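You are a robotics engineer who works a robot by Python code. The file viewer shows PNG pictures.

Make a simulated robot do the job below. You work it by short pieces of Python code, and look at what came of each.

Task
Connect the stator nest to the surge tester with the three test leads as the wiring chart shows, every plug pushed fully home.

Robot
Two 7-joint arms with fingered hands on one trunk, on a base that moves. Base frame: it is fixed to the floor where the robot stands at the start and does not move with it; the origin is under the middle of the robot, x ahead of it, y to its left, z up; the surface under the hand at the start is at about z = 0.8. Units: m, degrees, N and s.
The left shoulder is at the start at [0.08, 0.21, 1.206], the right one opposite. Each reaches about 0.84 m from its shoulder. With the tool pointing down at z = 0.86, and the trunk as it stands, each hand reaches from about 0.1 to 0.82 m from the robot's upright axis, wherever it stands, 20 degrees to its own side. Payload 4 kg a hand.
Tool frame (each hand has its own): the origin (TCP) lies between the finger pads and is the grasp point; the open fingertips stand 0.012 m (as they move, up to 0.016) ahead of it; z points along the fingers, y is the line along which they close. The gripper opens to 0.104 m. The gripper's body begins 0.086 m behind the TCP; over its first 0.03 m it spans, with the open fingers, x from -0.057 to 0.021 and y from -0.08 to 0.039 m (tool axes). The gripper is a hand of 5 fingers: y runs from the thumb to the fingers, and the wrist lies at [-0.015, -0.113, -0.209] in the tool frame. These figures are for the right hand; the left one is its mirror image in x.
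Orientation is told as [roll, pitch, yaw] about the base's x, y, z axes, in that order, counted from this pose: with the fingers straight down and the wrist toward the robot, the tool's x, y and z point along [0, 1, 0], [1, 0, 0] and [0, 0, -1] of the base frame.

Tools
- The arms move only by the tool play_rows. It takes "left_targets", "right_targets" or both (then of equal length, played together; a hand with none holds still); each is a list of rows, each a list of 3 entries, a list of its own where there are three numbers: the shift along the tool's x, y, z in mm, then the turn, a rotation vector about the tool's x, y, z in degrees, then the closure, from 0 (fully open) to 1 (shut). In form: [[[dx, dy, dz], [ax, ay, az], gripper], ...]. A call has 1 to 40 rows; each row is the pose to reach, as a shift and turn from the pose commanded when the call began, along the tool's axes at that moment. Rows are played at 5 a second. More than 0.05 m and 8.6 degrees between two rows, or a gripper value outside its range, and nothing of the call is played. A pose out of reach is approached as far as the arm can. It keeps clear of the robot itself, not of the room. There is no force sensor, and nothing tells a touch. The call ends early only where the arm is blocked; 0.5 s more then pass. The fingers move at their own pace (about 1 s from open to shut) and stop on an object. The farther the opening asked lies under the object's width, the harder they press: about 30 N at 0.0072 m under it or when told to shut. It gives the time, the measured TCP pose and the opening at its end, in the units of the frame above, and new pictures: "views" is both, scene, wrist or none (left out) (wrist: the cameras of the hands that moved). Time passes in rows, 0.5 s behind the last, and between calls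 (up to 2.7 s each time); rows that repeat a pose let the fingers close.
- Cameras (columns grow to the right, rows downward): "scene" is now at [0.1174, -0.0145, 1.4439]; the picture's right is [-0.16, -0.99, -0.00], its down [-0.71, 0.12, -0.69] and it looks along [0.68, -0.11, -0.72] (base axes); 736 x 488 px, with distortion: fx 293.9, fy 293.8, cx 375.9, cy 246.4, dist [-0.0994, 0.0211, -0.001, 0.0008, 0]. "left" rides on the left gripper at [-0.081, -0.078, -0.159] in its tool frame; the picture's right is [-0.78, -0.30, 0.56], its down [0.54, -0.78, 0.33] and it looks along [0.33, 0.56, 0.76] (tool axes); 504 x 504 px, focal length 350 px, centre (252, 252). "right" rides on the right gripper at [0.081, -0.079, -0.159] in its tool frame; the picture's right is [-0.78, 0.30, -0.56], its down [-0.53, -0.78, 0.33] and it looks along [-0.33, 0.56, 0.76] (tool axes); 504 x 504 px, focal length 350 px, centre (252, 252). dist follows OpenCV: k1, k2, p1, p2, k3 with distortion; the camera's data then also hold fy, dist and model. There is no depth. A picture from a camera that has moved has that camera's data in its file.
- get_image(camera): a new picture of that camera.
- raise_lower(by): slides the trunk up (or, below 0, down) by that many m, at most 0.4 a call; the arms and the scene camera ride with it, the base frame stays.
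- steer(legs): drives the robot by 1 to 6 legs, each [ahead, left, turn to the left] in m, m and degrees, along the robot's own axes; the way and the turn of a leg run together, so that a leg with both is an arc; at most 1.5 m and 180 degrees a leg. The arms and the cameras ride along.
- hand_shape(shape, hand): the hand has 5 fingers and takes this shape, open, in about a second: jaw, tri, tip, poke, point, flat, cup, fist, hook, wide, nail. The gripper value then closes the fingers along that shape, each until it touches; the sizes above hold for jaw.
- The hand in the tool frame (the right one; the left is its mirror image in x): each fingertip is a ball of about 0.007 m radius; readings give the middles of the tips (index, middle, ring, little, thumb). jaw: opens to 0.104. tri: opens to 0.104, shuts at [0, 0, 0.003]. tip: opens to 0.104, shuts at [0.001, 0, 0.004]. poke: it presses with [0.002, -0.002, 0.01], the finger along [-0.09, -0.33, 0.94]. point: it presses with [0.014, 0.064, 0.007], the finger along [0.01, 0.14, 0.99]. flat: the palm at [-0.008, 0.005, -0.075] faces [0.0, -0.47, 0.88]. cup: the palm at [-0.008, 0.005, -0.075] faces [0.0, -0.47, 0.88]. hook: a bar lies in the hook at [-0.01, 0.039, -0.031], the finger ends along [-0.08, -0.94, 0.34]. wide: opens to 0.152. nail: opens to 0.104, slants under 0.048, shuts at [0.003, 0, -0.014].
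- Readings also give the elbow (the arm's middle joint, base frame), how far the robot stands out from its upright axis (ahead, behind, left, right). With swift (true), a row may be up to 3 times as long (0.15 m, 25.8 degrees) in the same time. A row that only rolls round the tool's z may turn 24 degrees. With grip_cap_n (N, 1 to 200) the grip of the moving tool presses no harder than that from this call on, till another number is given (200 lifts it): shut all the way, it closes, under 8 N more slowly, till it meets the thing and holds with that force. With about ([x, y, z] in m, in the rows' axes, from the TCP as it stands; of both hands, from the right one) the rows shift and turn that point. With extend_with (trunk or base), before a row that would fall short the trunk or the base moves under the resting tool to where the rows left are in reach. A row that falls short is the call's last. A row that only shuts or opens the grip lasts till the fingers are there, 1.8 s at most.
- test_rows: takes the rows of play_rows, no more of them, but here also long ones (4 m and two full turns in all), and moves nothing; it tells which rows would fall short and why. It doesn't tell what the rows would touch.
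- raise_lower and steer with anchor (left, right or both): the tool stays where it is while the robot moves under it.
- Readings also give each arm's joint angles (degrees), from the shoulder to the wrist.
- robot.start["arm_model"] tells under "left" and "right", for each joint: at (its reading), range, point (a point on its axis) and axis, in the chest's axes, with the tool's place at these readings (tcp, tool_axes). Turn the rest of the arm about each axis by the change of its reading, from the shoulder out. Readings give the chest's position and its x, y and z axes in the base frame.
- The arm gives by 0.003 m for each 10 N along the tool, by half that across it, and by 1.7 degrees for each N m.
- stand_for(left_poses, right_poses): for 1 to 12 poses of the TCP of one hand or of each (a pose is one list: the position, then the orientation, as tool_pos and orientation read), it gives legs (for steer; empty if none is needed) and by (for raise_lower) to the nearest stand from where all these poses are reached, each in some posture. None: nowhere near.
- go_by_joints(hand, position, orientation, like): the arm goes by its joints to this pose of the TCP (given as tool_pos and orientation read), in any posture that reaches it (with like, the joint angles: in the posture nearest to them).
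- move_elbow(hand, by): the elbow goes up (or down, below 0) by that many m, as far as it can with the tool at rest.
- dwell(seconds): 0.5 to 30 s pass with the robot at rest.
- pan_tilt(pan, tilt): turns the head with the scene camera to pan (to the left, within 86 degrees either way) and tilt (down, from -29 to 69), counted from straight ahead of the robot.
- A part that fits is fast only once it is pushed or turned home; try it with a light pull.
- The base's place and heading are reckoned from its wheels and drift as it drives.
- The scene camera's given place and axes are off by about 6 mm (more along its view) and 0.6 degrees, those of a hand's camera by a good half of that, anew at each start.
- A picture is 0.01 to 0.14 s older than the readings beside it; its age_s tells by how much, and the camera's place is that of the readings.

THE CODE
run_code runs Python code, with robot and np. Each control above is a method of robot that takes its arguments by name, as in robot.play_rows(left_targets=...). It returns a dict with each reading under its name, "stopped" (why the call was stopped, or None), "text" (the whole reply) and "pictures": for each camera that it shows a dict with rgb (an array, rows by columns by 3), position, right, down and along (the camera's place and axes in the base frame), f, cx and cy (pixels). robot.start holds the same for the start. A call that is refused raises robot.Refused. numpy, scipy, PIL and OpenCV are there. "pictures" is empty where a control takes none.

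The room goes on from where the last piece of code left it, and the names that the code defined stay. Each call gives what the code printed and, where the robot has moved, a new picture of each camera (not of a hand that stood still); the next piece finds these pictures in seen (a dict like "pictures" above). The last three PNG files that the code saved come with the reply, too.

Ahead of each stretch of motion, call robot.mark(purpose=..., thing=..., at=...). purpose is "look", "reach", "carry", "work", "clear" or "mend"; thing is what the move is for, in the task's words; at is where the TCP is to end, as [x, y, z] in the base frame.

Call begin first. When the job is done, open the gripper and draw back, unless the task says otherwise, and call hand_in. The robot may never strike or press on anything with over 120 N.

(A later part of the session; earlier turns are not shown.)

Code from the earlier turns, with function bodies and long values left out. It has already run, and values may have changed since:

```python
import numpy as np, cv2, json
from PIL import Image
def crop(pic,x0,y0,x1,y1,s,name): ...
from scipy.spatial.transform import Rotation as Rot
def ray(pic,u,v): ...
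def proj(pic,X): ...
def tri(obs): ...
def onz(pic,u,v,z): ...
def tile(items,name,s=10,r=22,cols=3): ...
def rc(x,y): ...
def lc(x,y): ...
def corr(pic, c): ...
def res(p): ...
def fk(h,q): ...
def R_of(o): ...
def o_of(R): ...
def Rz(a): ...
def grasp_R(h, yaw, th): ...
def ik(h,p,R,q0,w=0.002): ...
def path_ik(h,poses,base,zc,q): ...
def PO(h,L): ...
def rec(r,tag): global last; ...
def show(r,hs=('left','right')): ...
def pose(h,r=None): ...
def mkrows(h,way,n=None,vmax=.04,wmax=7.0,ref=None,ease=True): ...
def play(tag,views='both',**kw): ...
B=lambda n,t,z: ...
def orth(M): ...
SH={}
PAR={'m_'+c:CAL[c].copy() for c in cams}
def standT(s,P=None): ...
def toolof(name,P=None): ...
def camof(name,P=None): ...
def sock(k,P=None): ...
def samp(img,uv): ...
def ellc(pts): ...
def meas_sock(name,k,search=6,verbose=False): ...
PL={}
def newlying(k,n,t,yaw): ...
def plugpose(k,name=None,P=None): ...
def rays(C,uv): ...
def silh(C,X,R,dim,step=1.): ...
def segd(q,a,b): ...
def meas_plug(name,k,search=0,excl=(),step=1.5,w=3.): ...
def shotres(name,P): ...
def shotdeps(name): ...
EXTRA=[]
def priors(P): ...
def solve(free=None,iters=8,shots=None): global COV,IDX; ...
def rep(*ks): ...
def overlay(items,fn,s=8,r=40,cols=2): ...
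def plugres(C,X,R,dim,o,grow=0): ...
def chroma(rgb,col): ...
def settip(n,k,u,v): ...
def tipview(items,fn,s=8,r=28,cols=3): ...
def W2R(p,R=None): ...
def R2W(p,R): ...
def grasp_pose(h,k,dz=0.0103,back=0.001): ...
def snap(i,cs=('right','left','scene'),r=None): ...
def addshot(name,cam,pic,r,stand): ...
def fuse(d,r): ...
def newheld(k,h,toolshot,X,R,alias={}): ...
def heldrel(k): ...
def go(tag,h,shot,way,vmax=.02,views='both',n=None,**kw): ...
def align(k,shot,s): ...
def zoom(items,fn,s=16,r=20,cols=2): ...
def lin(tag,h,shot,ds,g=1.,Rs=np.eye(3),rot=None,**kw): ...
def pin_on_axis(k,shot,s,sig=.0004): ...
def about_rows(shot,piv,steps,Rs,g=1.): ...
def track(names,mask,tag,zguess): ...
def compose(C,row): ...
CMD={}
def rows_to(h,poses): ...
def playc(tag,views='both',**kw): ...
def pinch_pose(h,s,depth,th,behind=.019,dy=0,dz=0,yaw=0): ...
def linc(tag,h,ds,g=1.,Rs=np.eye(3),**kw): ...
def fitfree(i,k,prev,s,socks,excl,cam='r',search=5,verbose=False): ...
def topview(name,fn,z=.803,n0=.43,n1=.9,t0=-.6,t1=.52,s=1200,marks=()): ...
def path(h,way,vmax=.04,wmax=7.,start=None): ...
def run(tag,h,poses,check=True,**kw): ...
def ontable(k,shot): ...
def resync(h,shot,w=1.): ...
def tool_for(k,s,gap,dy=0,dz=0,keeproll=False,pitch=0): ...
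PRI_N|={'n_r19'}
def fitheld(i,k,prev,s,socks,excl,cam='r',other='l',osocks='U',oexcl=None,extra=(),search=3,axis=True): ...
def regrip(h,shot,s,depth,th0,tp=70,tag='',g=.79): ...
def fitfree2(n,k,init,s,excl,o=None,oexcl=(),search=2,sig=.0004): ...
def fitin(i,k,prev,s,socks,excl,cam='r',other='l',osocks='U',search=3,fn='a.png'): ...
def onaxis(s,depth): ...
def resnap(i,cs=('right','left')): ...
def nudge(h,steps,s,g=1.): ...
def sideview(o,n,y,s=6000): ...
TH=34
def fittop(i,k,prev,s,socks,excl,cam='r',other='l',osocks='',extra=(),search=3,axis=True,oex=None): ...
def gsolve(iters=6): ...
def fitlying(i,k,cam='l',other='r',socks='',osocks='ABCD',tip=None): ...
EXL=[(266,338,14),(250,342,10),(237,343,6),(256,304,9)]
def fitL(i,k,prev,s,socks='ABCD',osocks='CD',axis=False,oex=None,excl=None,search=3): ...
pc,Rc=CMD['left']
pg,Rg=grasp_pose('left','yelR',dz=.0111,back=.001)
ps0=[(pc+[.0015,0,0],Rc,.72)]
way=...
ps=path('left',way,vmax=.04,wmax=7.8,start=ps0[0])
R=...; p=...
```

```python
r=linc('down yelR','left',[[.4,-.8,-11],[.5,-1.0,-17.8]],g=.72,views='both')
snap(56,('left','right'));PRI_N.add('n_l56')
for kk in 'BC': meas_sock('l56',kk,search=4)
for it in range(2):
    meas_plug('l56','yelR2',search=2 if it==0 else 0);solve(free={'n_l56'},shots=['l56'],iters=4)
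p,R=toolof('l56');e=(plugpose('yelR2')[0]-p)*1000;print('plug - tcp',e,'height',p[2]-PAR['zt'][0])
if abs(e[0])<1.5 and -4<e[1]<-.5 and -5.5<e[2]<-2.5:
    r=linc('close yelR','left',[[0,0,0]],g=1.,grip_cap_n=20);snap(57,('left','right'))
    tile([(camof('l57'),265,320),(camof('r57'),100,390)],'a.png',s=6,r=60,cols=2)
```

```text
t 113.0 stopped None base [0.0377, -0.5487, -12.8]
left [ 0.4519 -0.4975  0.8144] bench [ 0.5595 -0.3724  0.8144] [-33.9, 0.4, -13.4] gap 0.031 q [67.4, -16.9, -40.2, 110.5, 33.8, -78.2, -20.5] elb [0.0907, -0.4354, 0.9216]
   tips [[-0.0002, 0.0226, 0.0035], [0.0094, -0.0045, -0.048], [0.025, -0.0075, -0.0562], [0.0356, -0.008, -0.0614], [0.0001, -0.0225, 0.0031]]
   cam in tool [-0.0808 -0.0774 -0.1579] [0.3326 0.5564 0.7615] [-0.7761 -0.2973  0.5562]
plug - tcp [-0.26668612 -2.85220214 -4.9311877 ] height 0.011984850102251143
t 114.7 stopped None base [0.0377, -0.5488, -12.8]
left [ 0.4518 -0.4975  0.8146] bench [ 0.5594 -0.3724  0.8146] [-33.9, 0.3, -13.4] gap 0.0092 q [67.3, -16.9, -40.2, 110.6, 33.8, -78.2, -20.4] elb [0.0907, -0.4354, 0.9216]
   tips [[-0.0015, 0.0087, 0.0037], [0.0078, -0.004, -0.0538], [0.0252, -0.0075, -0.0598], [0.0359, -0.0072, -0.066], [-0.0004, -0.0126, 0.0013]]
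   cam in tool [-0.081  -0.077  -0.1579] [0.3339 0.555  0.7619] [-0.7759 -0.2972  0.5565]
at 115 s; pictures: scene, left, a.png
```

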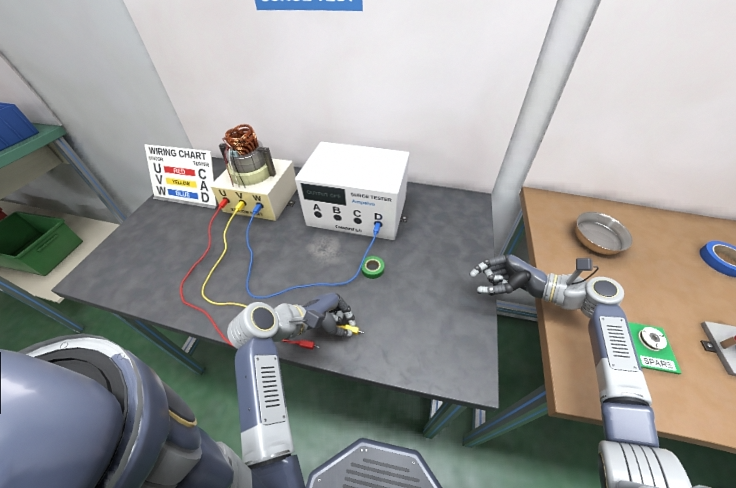

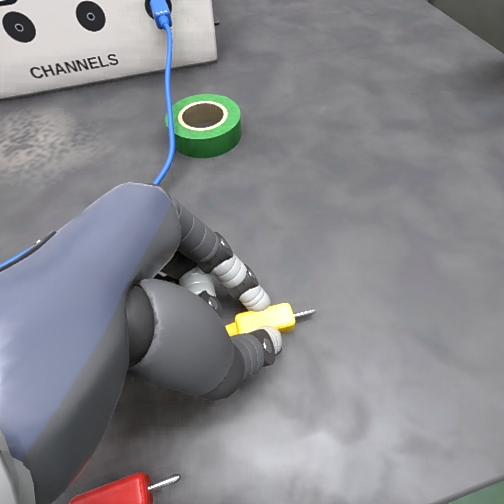

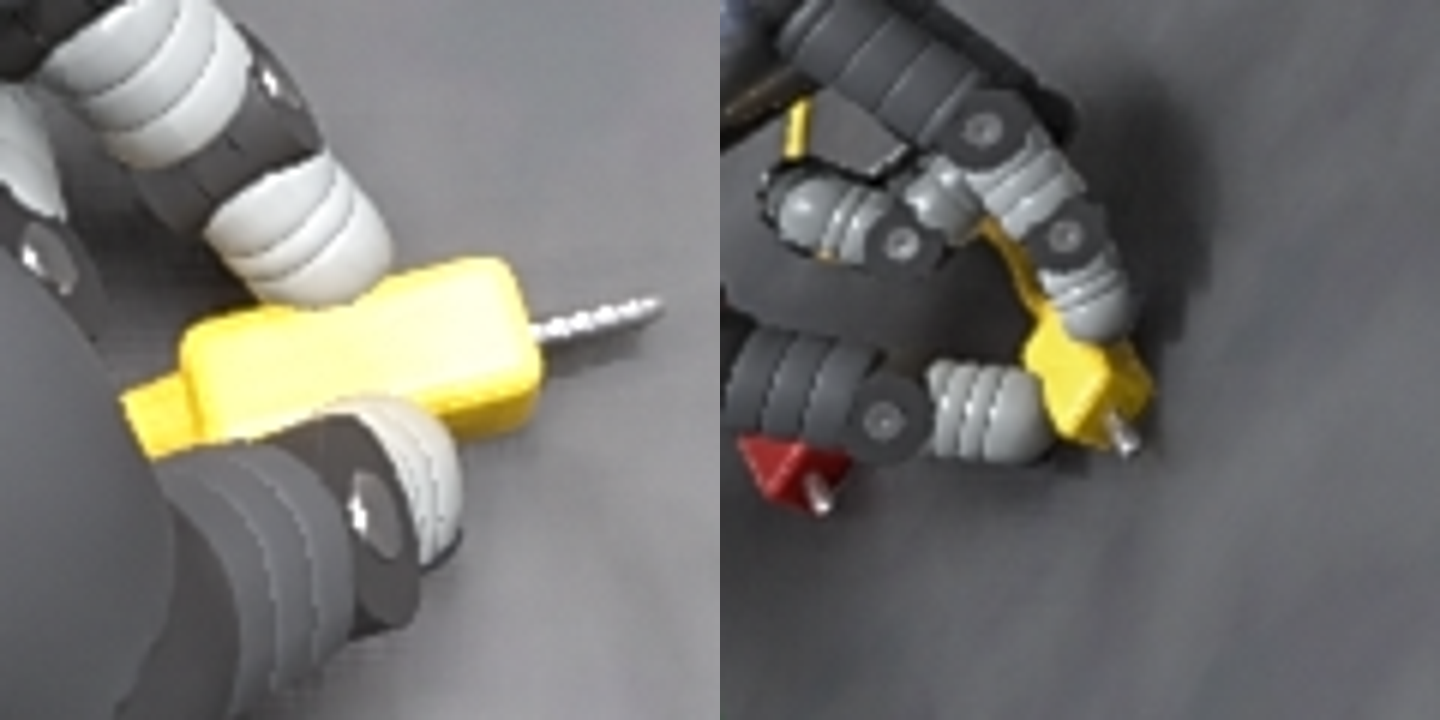

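```python
PRI_N.add('n_l57')
for kk in 'BC': meas_sock('l57',kk,search=4)
for kk in 'ABC': meas_sock('r57',kk,search=2)
solve(free={'n_l57','n_r57'},shots=['l57','r57'],iters=3)
X,R=plugpose('yelR2')
newheld('yA0','left','l57',X+[-.001,0,0],R@Rz(-3),{'r57':'l57'})
EXTRA.append(lambda P:P['p_yA0'][3:5]/[.05,.04]);EXTRA.append(ontable('yA0','l57'))
for it in range(3):
    meas_plug('l57','yA0',search=3 if it==0 else 0,excl=EXL)
    solve(free={'n_l57','p_yA0'},shots=['l57'],iters=4)
EXTRA.pop()
rep('p_yA0','n_l57');X2,R2=plugpose('yA0','l57');print((X2-X)*1000,Rot.from_matrix(R.T@R2).as_euler('xyz',degrees=True))
print('cmd-act',(CMD['left'][0]-toolof('l57')[0])*1000)
overlay([('l57','yA0'),('r57','yA0')],'a.png',s=7,r=50)
pT,RT=tool_for('yA0','A',.010,keeproll=True)
print(pT,np.degrees(Rot.from_matrix(RT@grasp_R('left',0,TH).T).as_rotvec()))
pc,Rc=CMD['left']
way=[(pc+[0.003,0,.022],Rc,1.,.02),
     (np.array([.62,-.352,.876]),grasp_R('left',-78,TH),1.),
     (np.array([.695,-.285,.89]),grasp_R('left',-50,TH),1.),
     (np.array([.768,-.205,.878]),grasp_R('left',-12,TH),1.),
     (pT,RT,1.,.02)]
ps=path('left',way,vmax=.035,wmax=7.5)
print(len(ps));print(np.array([p for p,_,_ in ps]).round(3))
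print(robot.test_rows(left_targets=rows_to('left',ps))['text'])
```

```text
p_yA0 [  0.8  -1.1   6.6   1.8   1.6 -22.4] +- [ 0.2  0.2  0.5 15.2 15.2 11.4]
n_l57 [ 0.2  0.3 -0.2  0.1 -0.9  0.4] +- [0.6 0.5 0.4 1.7 1.5 1.5]
[-1.72492509 -0.69987956  0.10680512] [ 0.14153301  0.10512753 -4.28544581]
cmd-act [ 1.23320138 -0.74368149  0.17502835]
[ 0.80857646 -0.18498323  0.86554269] [ 6.83524786e-04 -2.51783846e-02  3.11008581e+00]
15
[[ 0.555 -0.368  0.833]
 [ 0.573 -0.365  0.853]
 [ 0.608 -0.356  0.872]
 [ 0.633 -0.345  0.879]
 [ 0.654 -0.329  0.885]
 [ 0.673 -0.309  0.888]
 [ 0.69  -0.29   0.89 ]
 [ 0.706 -0.274  0.89 ]
 [ 0.72  -0.257  0.888]
 [ 0.733 -0.24   0.886]
 [ 0.746 -0.225  0.883]
 [ 0.76  -0.211  0.88 ]
 [ 0.775 -0.201  0.876]
 [ 0.791 -0.192  0.871]
 [ 0.809 -0.185  0.866]]
every row is in reach
left fingertips at the last pose, as now bent (base frame): [[0.749, -0.371, 0.864], [0.708, -0.377, 0.906], [0.69, -0.377, 0.902], [0.678, -0.375, 0.901], [0.743, -0.393, 0.865]]
at 115 s; pictures: scene, a.png
```

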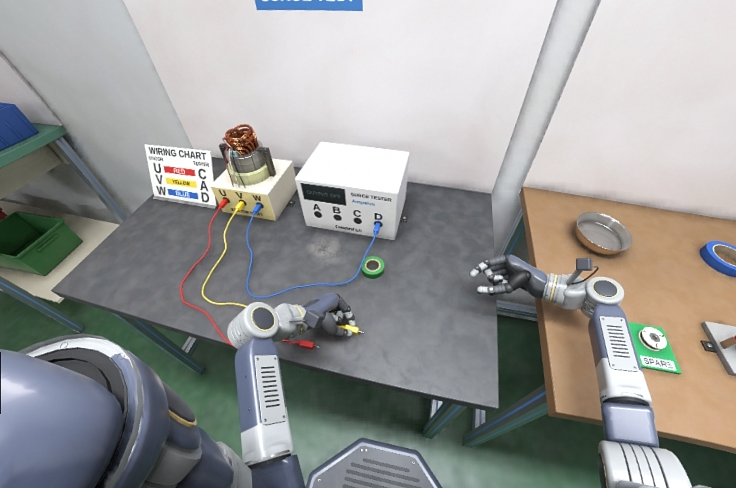

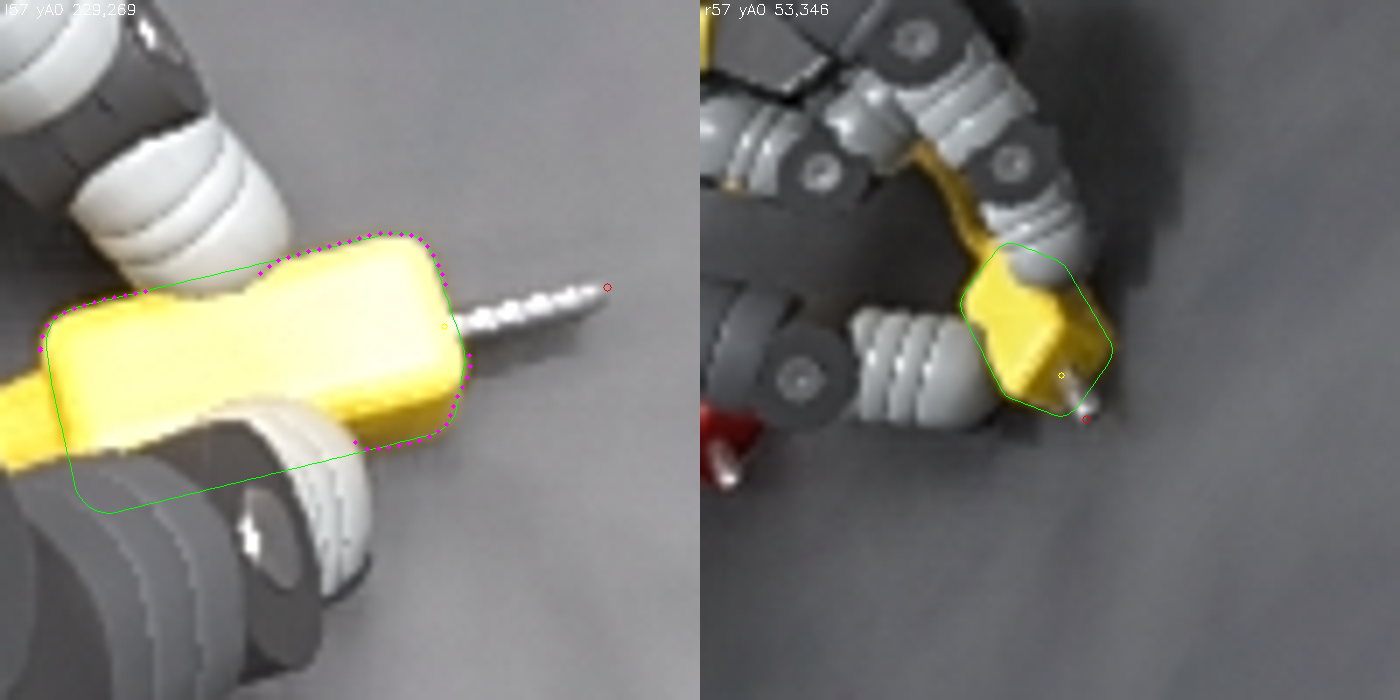

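```python
robot.mark(purpose='carry',thing="yellow lead's plug to tester socket A",at=W2R(pT).tolist())
r=run('carry yelR','left',ps,check=False)
snap(58,('left','right'))
tile([(camof('l58'),285,315),(camof('r58'),150,185)],'c.png',s=7,r=50,cols=2)
Image.fromarray(camof('r58')['rgb'].astype(np.uint8)).resize((1008,1008),Image.BICUBIC).save('b.png')
```

```text
t 118.3 stopped None base [0.0377, -0.5488, -12.8]
left [ 0.7457 -0.3805  0.8678] bench [ 0.8159 -0.1874  0.8678] [-34.2, 0.1, 79.6] gap 0.0075 q [22.4, 41.3, -42.5, 66.8, -19.4, -82.6, 120.2] elb [0.3429, -0.315, 0.9658]
   tips [[-0.0008, 0.0097, 0.0039], [0.0079, -0.0032, -0.0577], [0.0249, -0.0045, -0.0649], [0.0367, -0.006, -0.0703], [-0.0032, -0.0125, 0.0032]]
   cam in tool [-0.08   -0.0773 -0.1574] [0.3319 0.5567 0.7616] [-0.7762 -0.2978  0.5558]
at 118 s; pictures: scene, left, c.png, b.png
```

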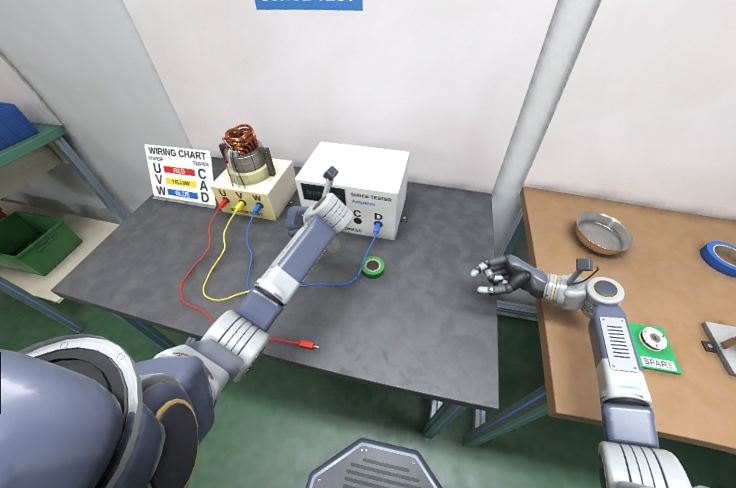

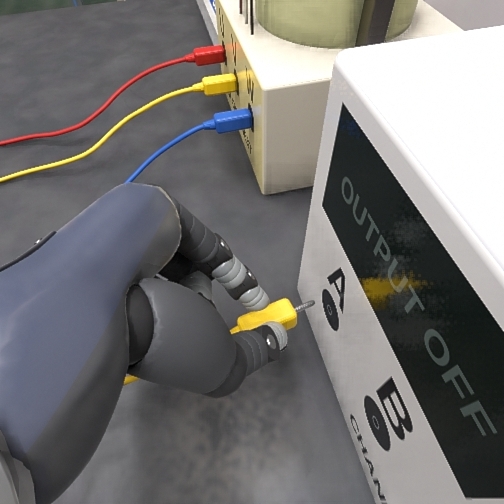

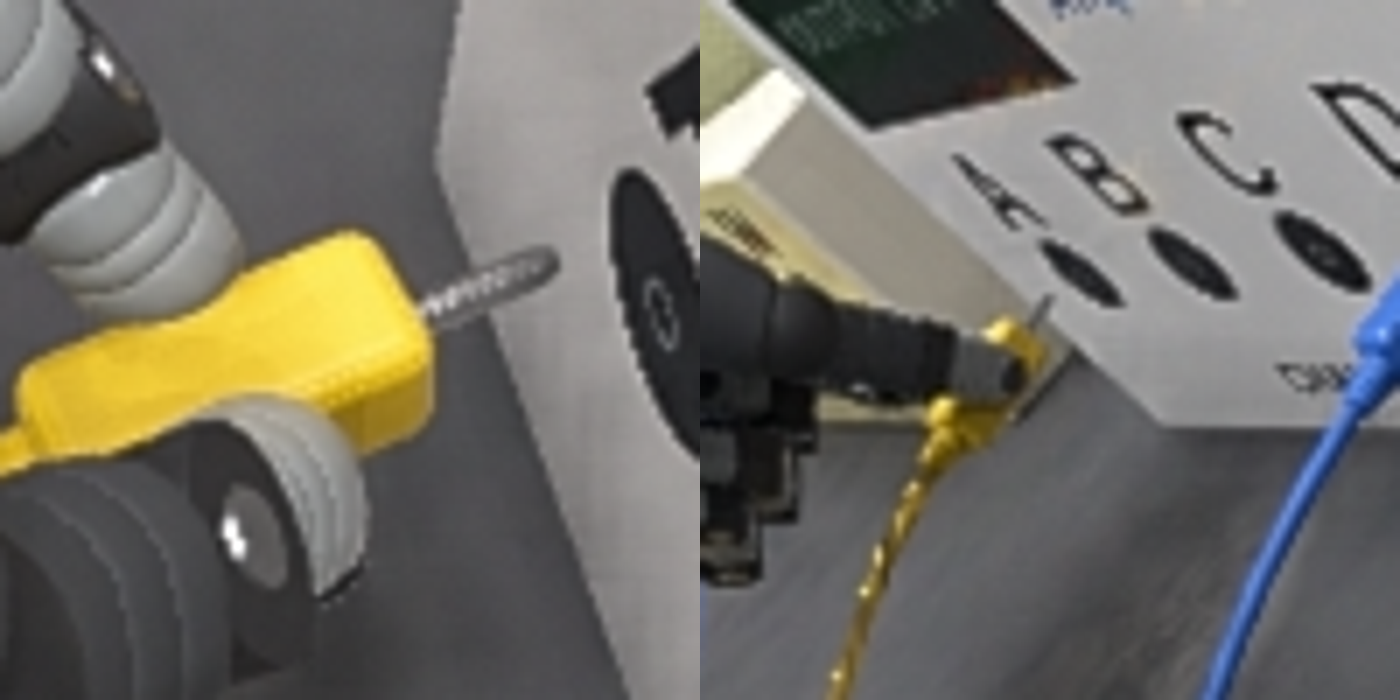

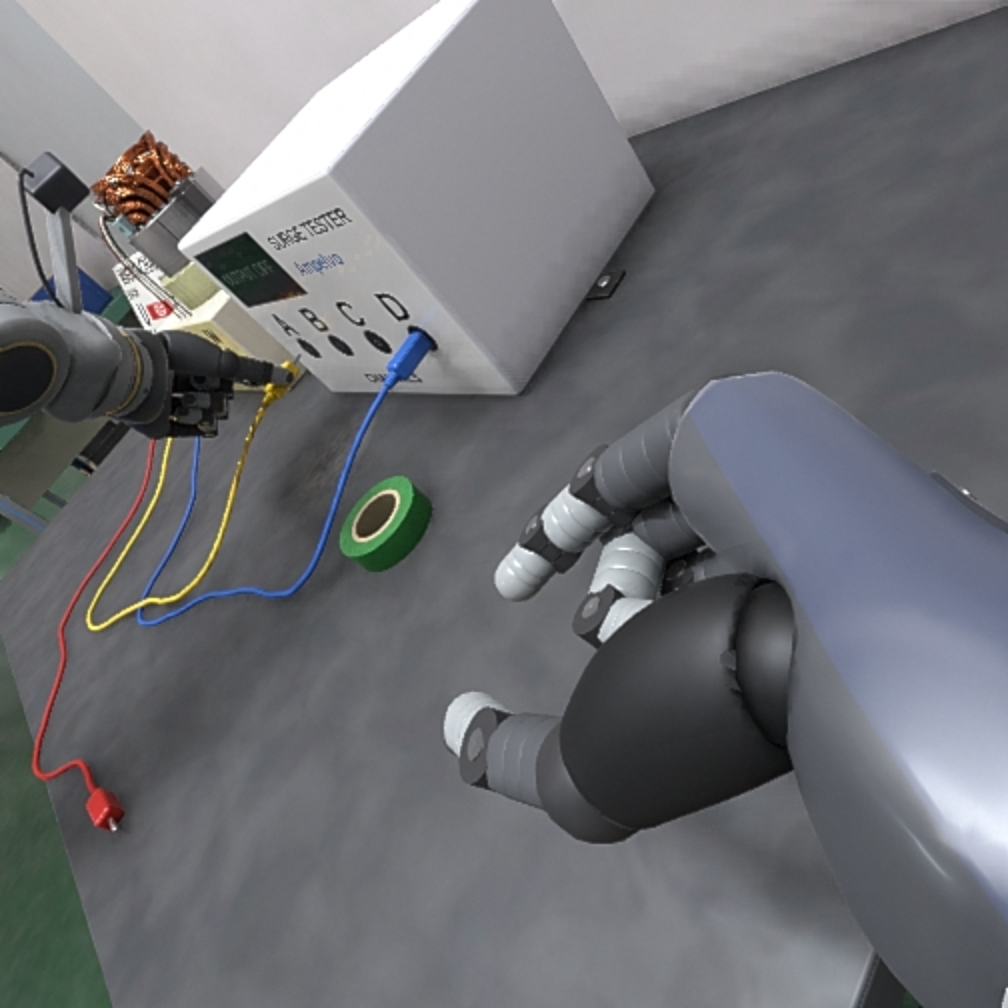

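```python
PL['yA0b']=PL['yA0'];PAR['p_yA0b']=PAR['p_yA0'].copy();PAR['p_yA0b'][5]+=np.radians(9)
fitL(58,'yA1','yA0b','A',socks='AB',osocks='ABC',excl=[(268,337,14),(252,342,10),(237,343,6),(256,304,10)],search=4)
q=robot.get_image(camera='left')['pictures']['left']
tile([(camof('l58'),285,315),(q,285,315),(seen['left'],285,315)],'c.png',s=6,r=40,cols=3)
```

```text
p_yA1 [ -0.2  -1.2   7.3 -70.1 -31.8   0.7] +- [ 0.3  0.3  0.6 34.1 31.2 17.3]
tip - socket (in, left, up) mm [-7.43  6.12  2.17] +- [0.2  0.51 1.06] roll,pitch,yaw [-3.7 -2.1  9.1]
plug centre [-36.6   1.5   1.1] index [-38.6  12.2   4.2] thumb [-35.7  -9.8   6.2]
cmd-act [-1.7 -1.5 -1. ] rot [0.05 0.23 0.03]
at 118 s; pictures: a.png, b.png, c.png
```

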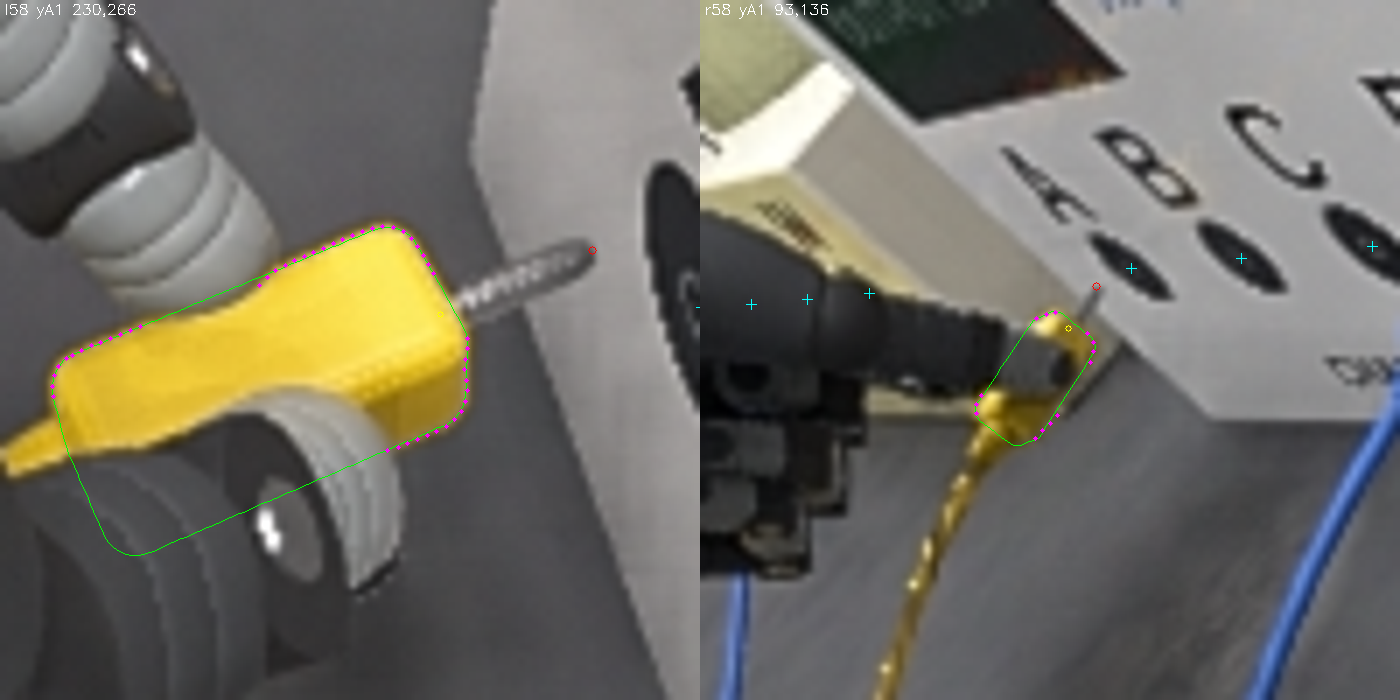

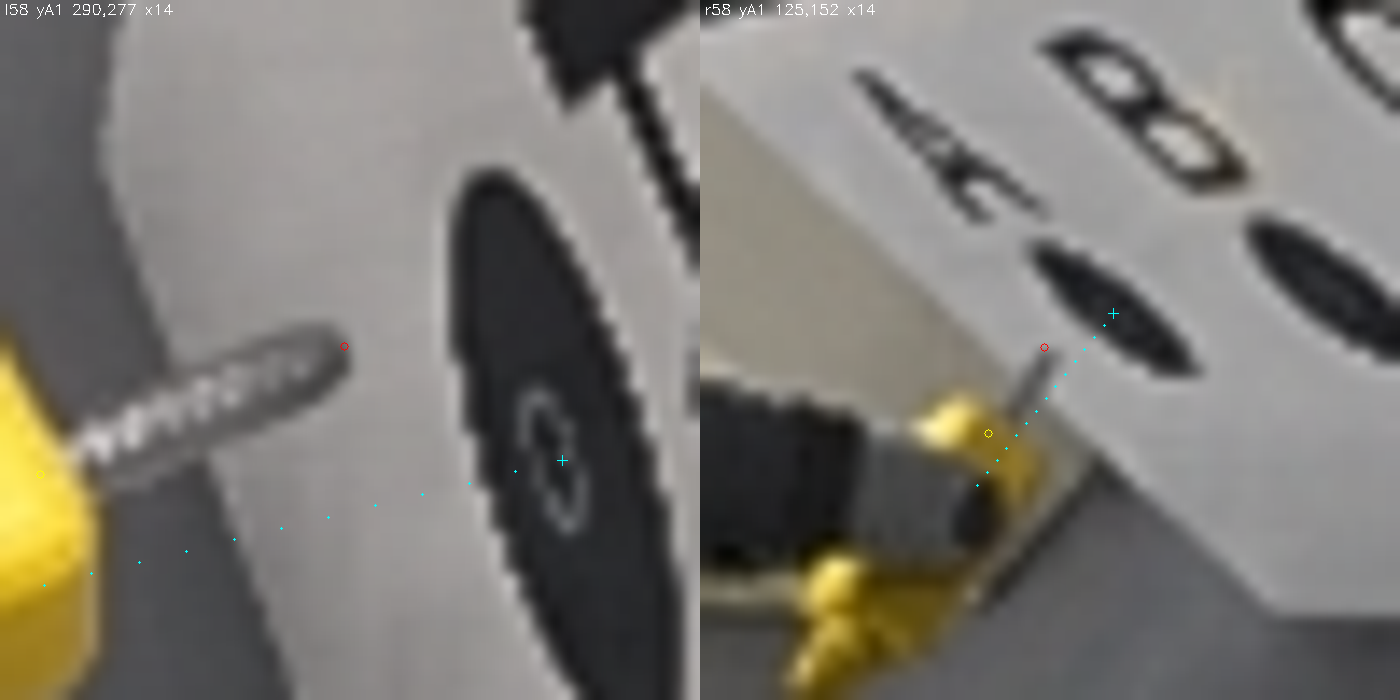

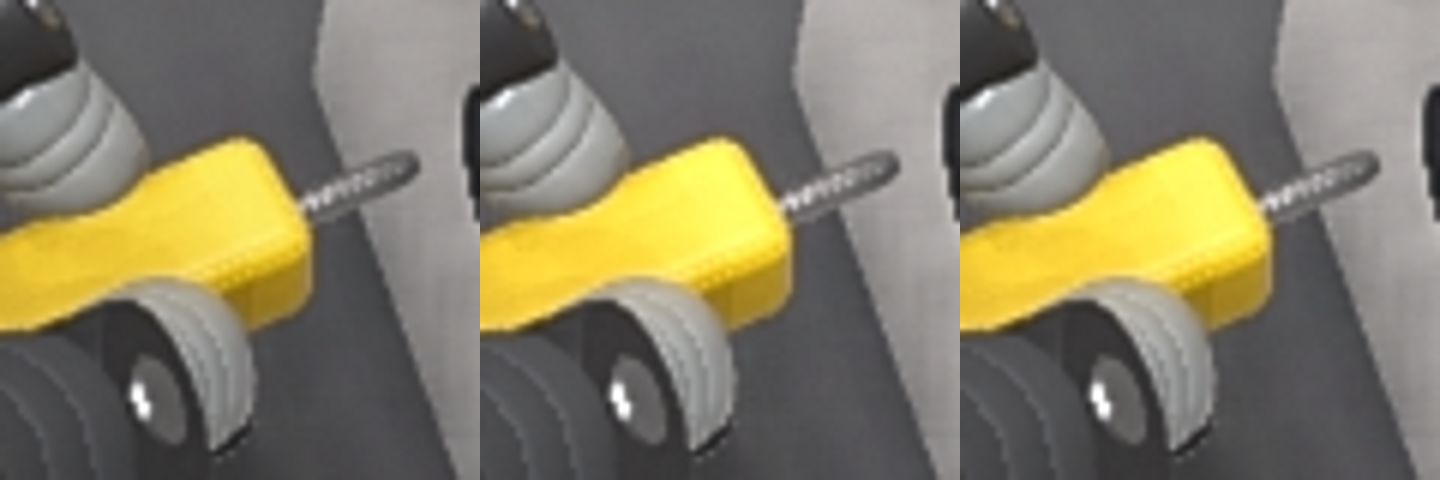

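```python
def corr(k,shot,s,gap,dy=0,dz=0,h='left',pitch=0):
    """commanded pose that puts the plug on the socket's axis, keeping its present roll and the arm's present error"""
    X,R=plugpose(k,shot);Xs,Rs=sock(s);dim=PAR['dim'];a=Rs@Rot.from_euler('y',pitch,degrees=True).as_matrix()[:,0];b=R[:,0]
    w=np.cross(b,a);dR=Rot.from_rotvec(w/np.linalg.norm(w)*np.arcsin(np.linalg.norm(w))).as_matrix()
    Xn=Xs-Rs[:,0]*gap-a*(dim[4]+dim[0]/2)+Rs@[0,dy,dz];p,Rt=toolof(shot);pn=Xn+dR@(p-X)
    return CMD[h][0]+(pn-p),dR@CMD[h][1]
pT,RT=corr('yA1','l58','A',.003);print((pT-CMD['left'][0])*1000)
ps=path('left',[(pT,RT,1.)],vmax=.004,wmax=5)
robot.mark(purpose='work',thing="yellow lead's plug into tester socket A",at=W2R(pT).tolist())
r=run('align A','left',ps)
snap(59,('left','right'))
EXY=[(268,337,14),(252,342,10),(237,343,6),(256,304,10)]
fitL(59,'yA2','yA1','A',socks='AB',osocks='ABC',excl=EXY,search=4)
```

```text
[ 4.45249354 -0.83314488 -0.93677413]
t 119.9 stopped None base [0.0377, -0.5487, -12.8]
left [ 0.7488 -0.3816  0.8648] bench [ 0.8192 -0.1877  0.8648] [-31.9, 0.1, 70.6] gap 0.0075 q [26.6, 40.9, -44.8, 69.0, -14.4, -77.6, 110.8] elb [0.3368, -0.2993, 0.9713]
   tips [[-0.0008, 0.0097, 0.0039], [0.0079, -0.0032, -0.0577], [0.0249, -0.0045, -0.0649], [0.0367, -0.006, -0.0703], [0.001, -0.0116, 0.0018]]
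   cam in tool [-0.0808 -0.0789 -0.1579] [0.3364 0.5536 0.7619] [-0.7757 -0.2958  0.5574]
p_yA2 [   1.7   -0.8    7.2    0.8   49.2 -137.6] +- [ 0.3  0.3  0.6 33.9 34.7 21.3]
tip - socket (in, left, up) mm [-5.78 -4.46 -3.81] +- [0.2  0.5  0.99] roll,pitch,yaw [-3.7  2.6 -7.9]
plug centre [-35.   -0.4  -2.5] index [-33.6  10.1   1.6] thumb [-38.3 -10.9   2.5]
cmd-act [-0.9 -0.6  0.5] rot [ 0.14 -0.07 -0.1 ]
at 120 s; pictures: scene, left, a.png, b.png
```

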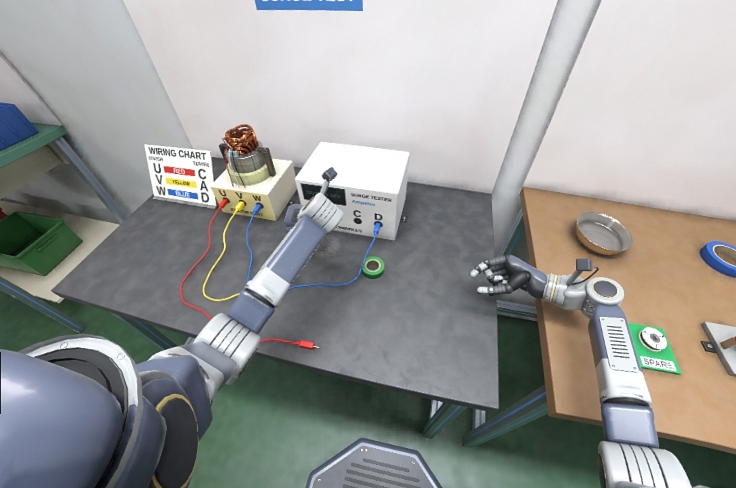

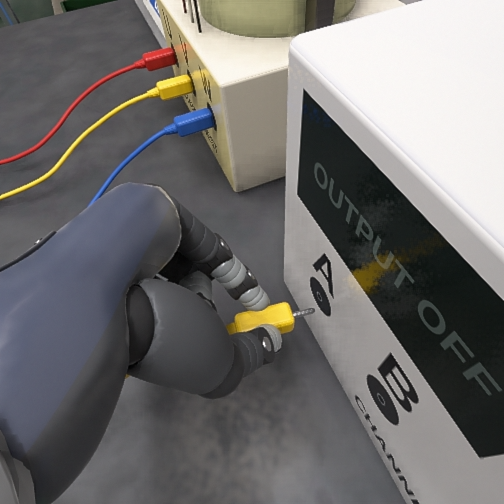

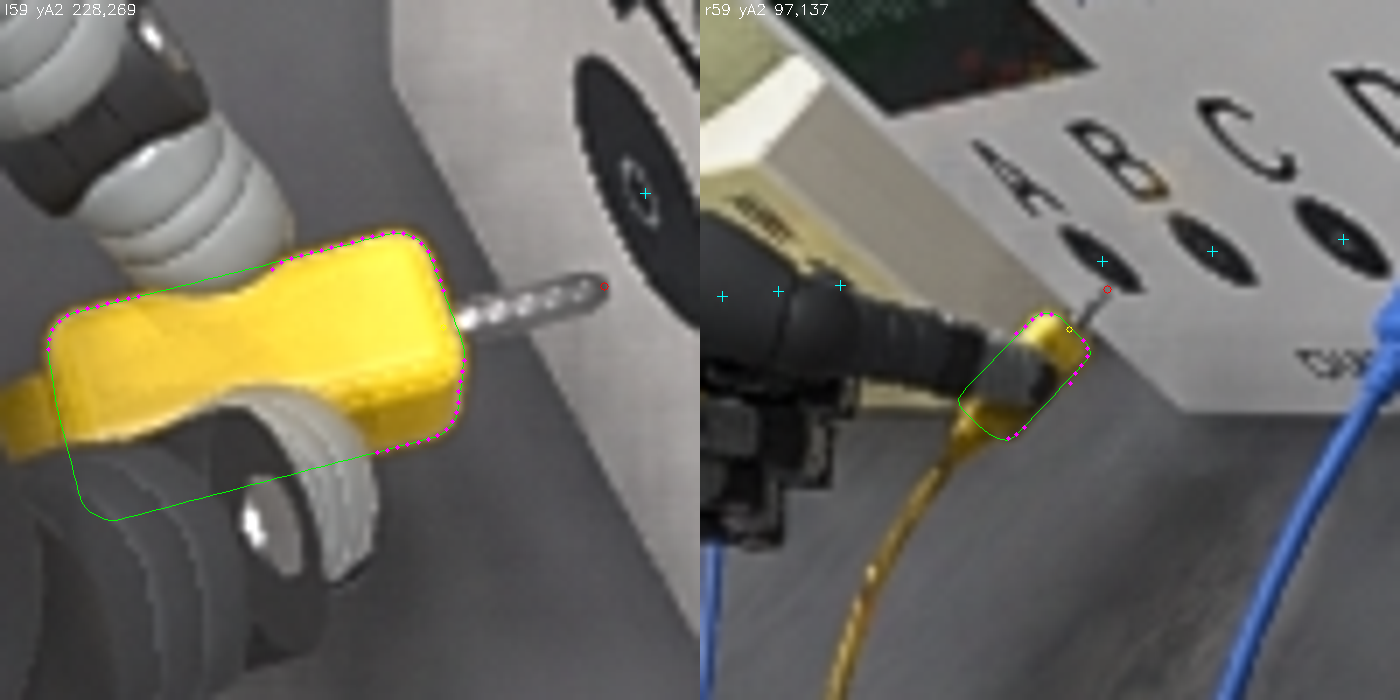

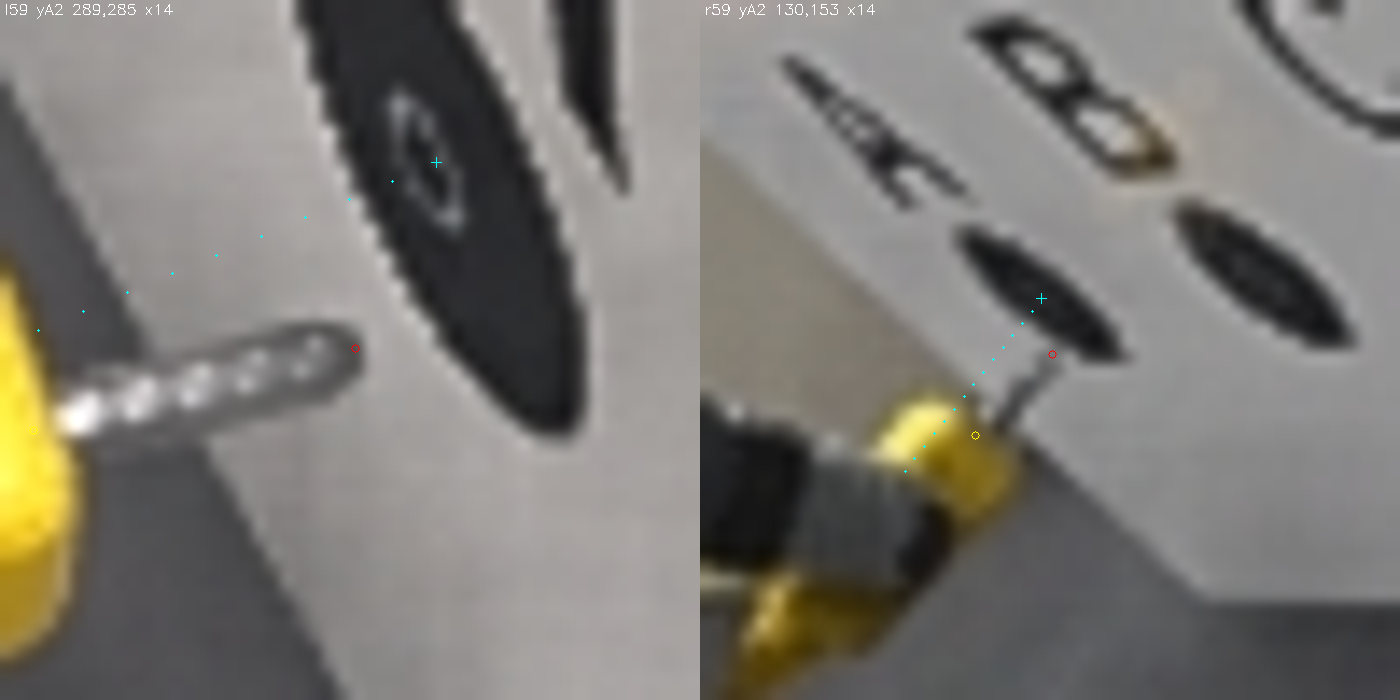

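```python
pics=[(camof('l59'),285,315),(seen['left'],285,315)]
for i in range(2):
    q=robot.dwell(seconds=.5);print(q['time_s'],q['left_finger_gap'],q['left_fingertips'][0],q['left_fingertips'][4])
    pics.append((robot.get_image(camera='left')['pictures']['left'],285,315))
tile(pics,'c.png',s=6,r=50,cols=2)
```

```text
120.4 0.0075 [-0.0008, 0.0097, 0.0039] [0.0015, -0.0122, 0.0018]
120.9 0.0075 [-0.0008, 0.0097, 0.0039] [-0.0002, -0.012, 0.0016]
at 121 s; pictures: scene, c.png
```

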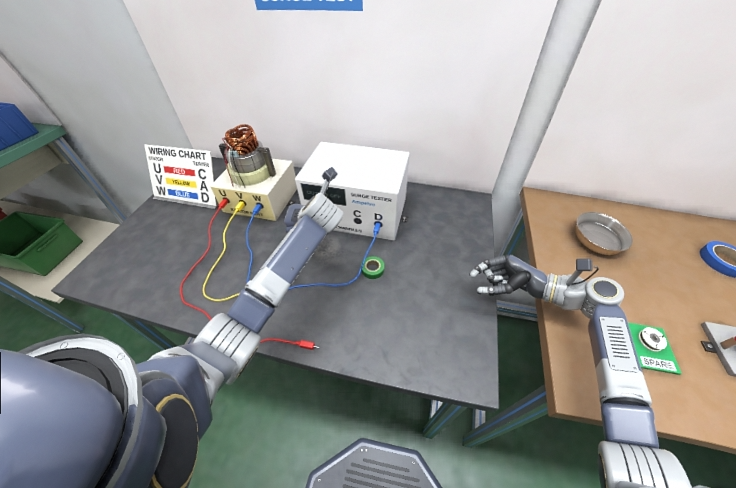

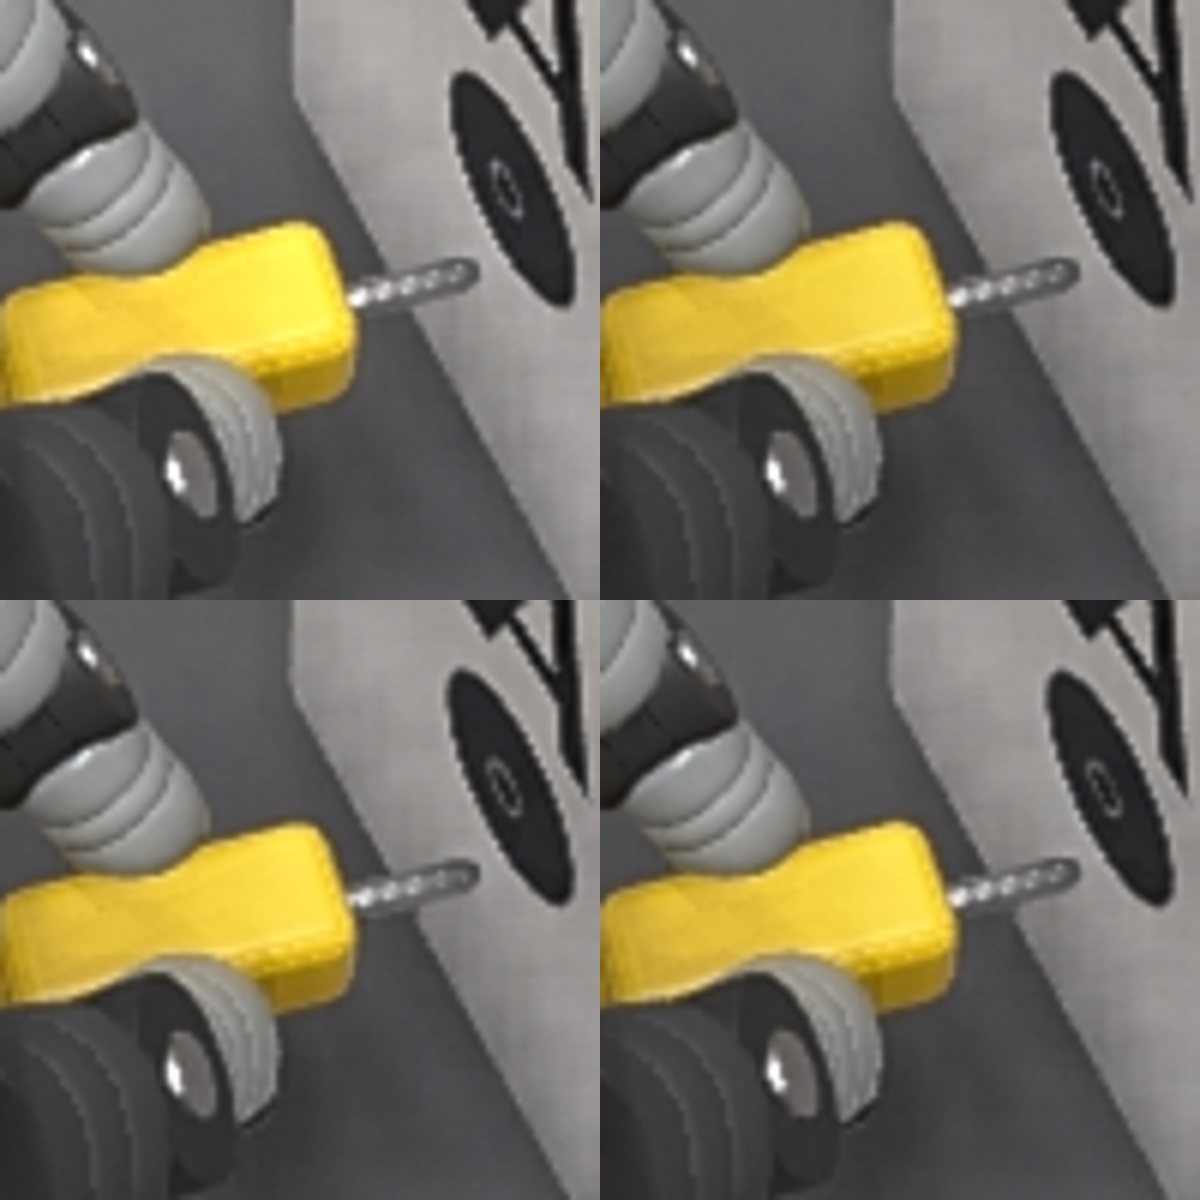

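```python
last=q
snap(60,('left','right'),r=dict(q,pictures={}))
fitL(60,'yA3','yA2','A',socks='AB',osocks='ABC',excl=EXY,search=2)
pT,RT=corr('yA3','l60','A',.0025);print((pT-CMD['left'][0])*1000)
ps=path('left',[(pT,RT,1.)],vmax=.004,wmax=3.2);print(len(ps))
r=run('align A2','left',ps)
snap(61,('left','right'))
fitL(61,'yA4','yA3','A',socks='AB',osocks='ABC',excl=EXY,search=4)
```

```text
p_yA3 [ 1.7 -0.7  7.4 -5.6  3.9  0.5] +- [ 0.3  0.3  0.6 34.8 32.5 20.3]
tip - socket (in, left, up) mm [-5.7  -4.74 -3.66] +- [0.2  0.51 1.01] roll,pitch,yaw [-4.1  2.8 -7.9]
plug centre [-34.9  -0.7  -2.2] index [-33.6   9.7   2.1] thumb [-37.4 -11.7   3.8]
cmd-act [-0.9 -0.2  0. ] rot [ 0.13 -0.06 -0.13]
[2.42236101 0.32256929 2.0786425 ]
3
t 122.0 stopped None base [0.0377, -0.5488, -12.8]
left [ 0.7519 -0.3827  0.8672] bench [ 0.8225 -0.188   0.8672] [-34.4, -0.2, 78.3] gap 0.0075 q [22.6, 42.0, -43.6, 65.8, -18.6, -81.3, 120.3] elb [0.344, -0.3118, 0.9728]
   tips [[-0.0008, 0.0097, 0.0039], [0.0079, -0.0032, -0.0577], [0.0249, -0.0045, -0.0649], [0.0367, -0.006, -0.0703], [-0.0002, -0.012, 0.0016]]
   cam in tool [-0.0789 -0.0791 -0.1587] [0.3323 0.557  0.7611] [-0.7774 -0.2951  0.5554]
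p_yA4 [  1.8  -0.5   7.8   0.6 -13.4  -7.8] +- [ 0.3  0.3  0.6 34.9 31.  19.8]
tip - socket (in, left, up) mm [-2.29 -0.24 -0.11] +- [0.19 0.52 1.01] roll,pitch,yaw [-3.5 -0.6 -0.6]
plug centre [-31.8   0.   -0.4] index [-32.2  10.3   4.3] thumb [-33.2 -11.5   5.8]
cmd-act [-1.  -0.   0.1] rot [-0.17 -0.27  0.03]
at 122 s; pictures: scene, left, a.png, b.png
```

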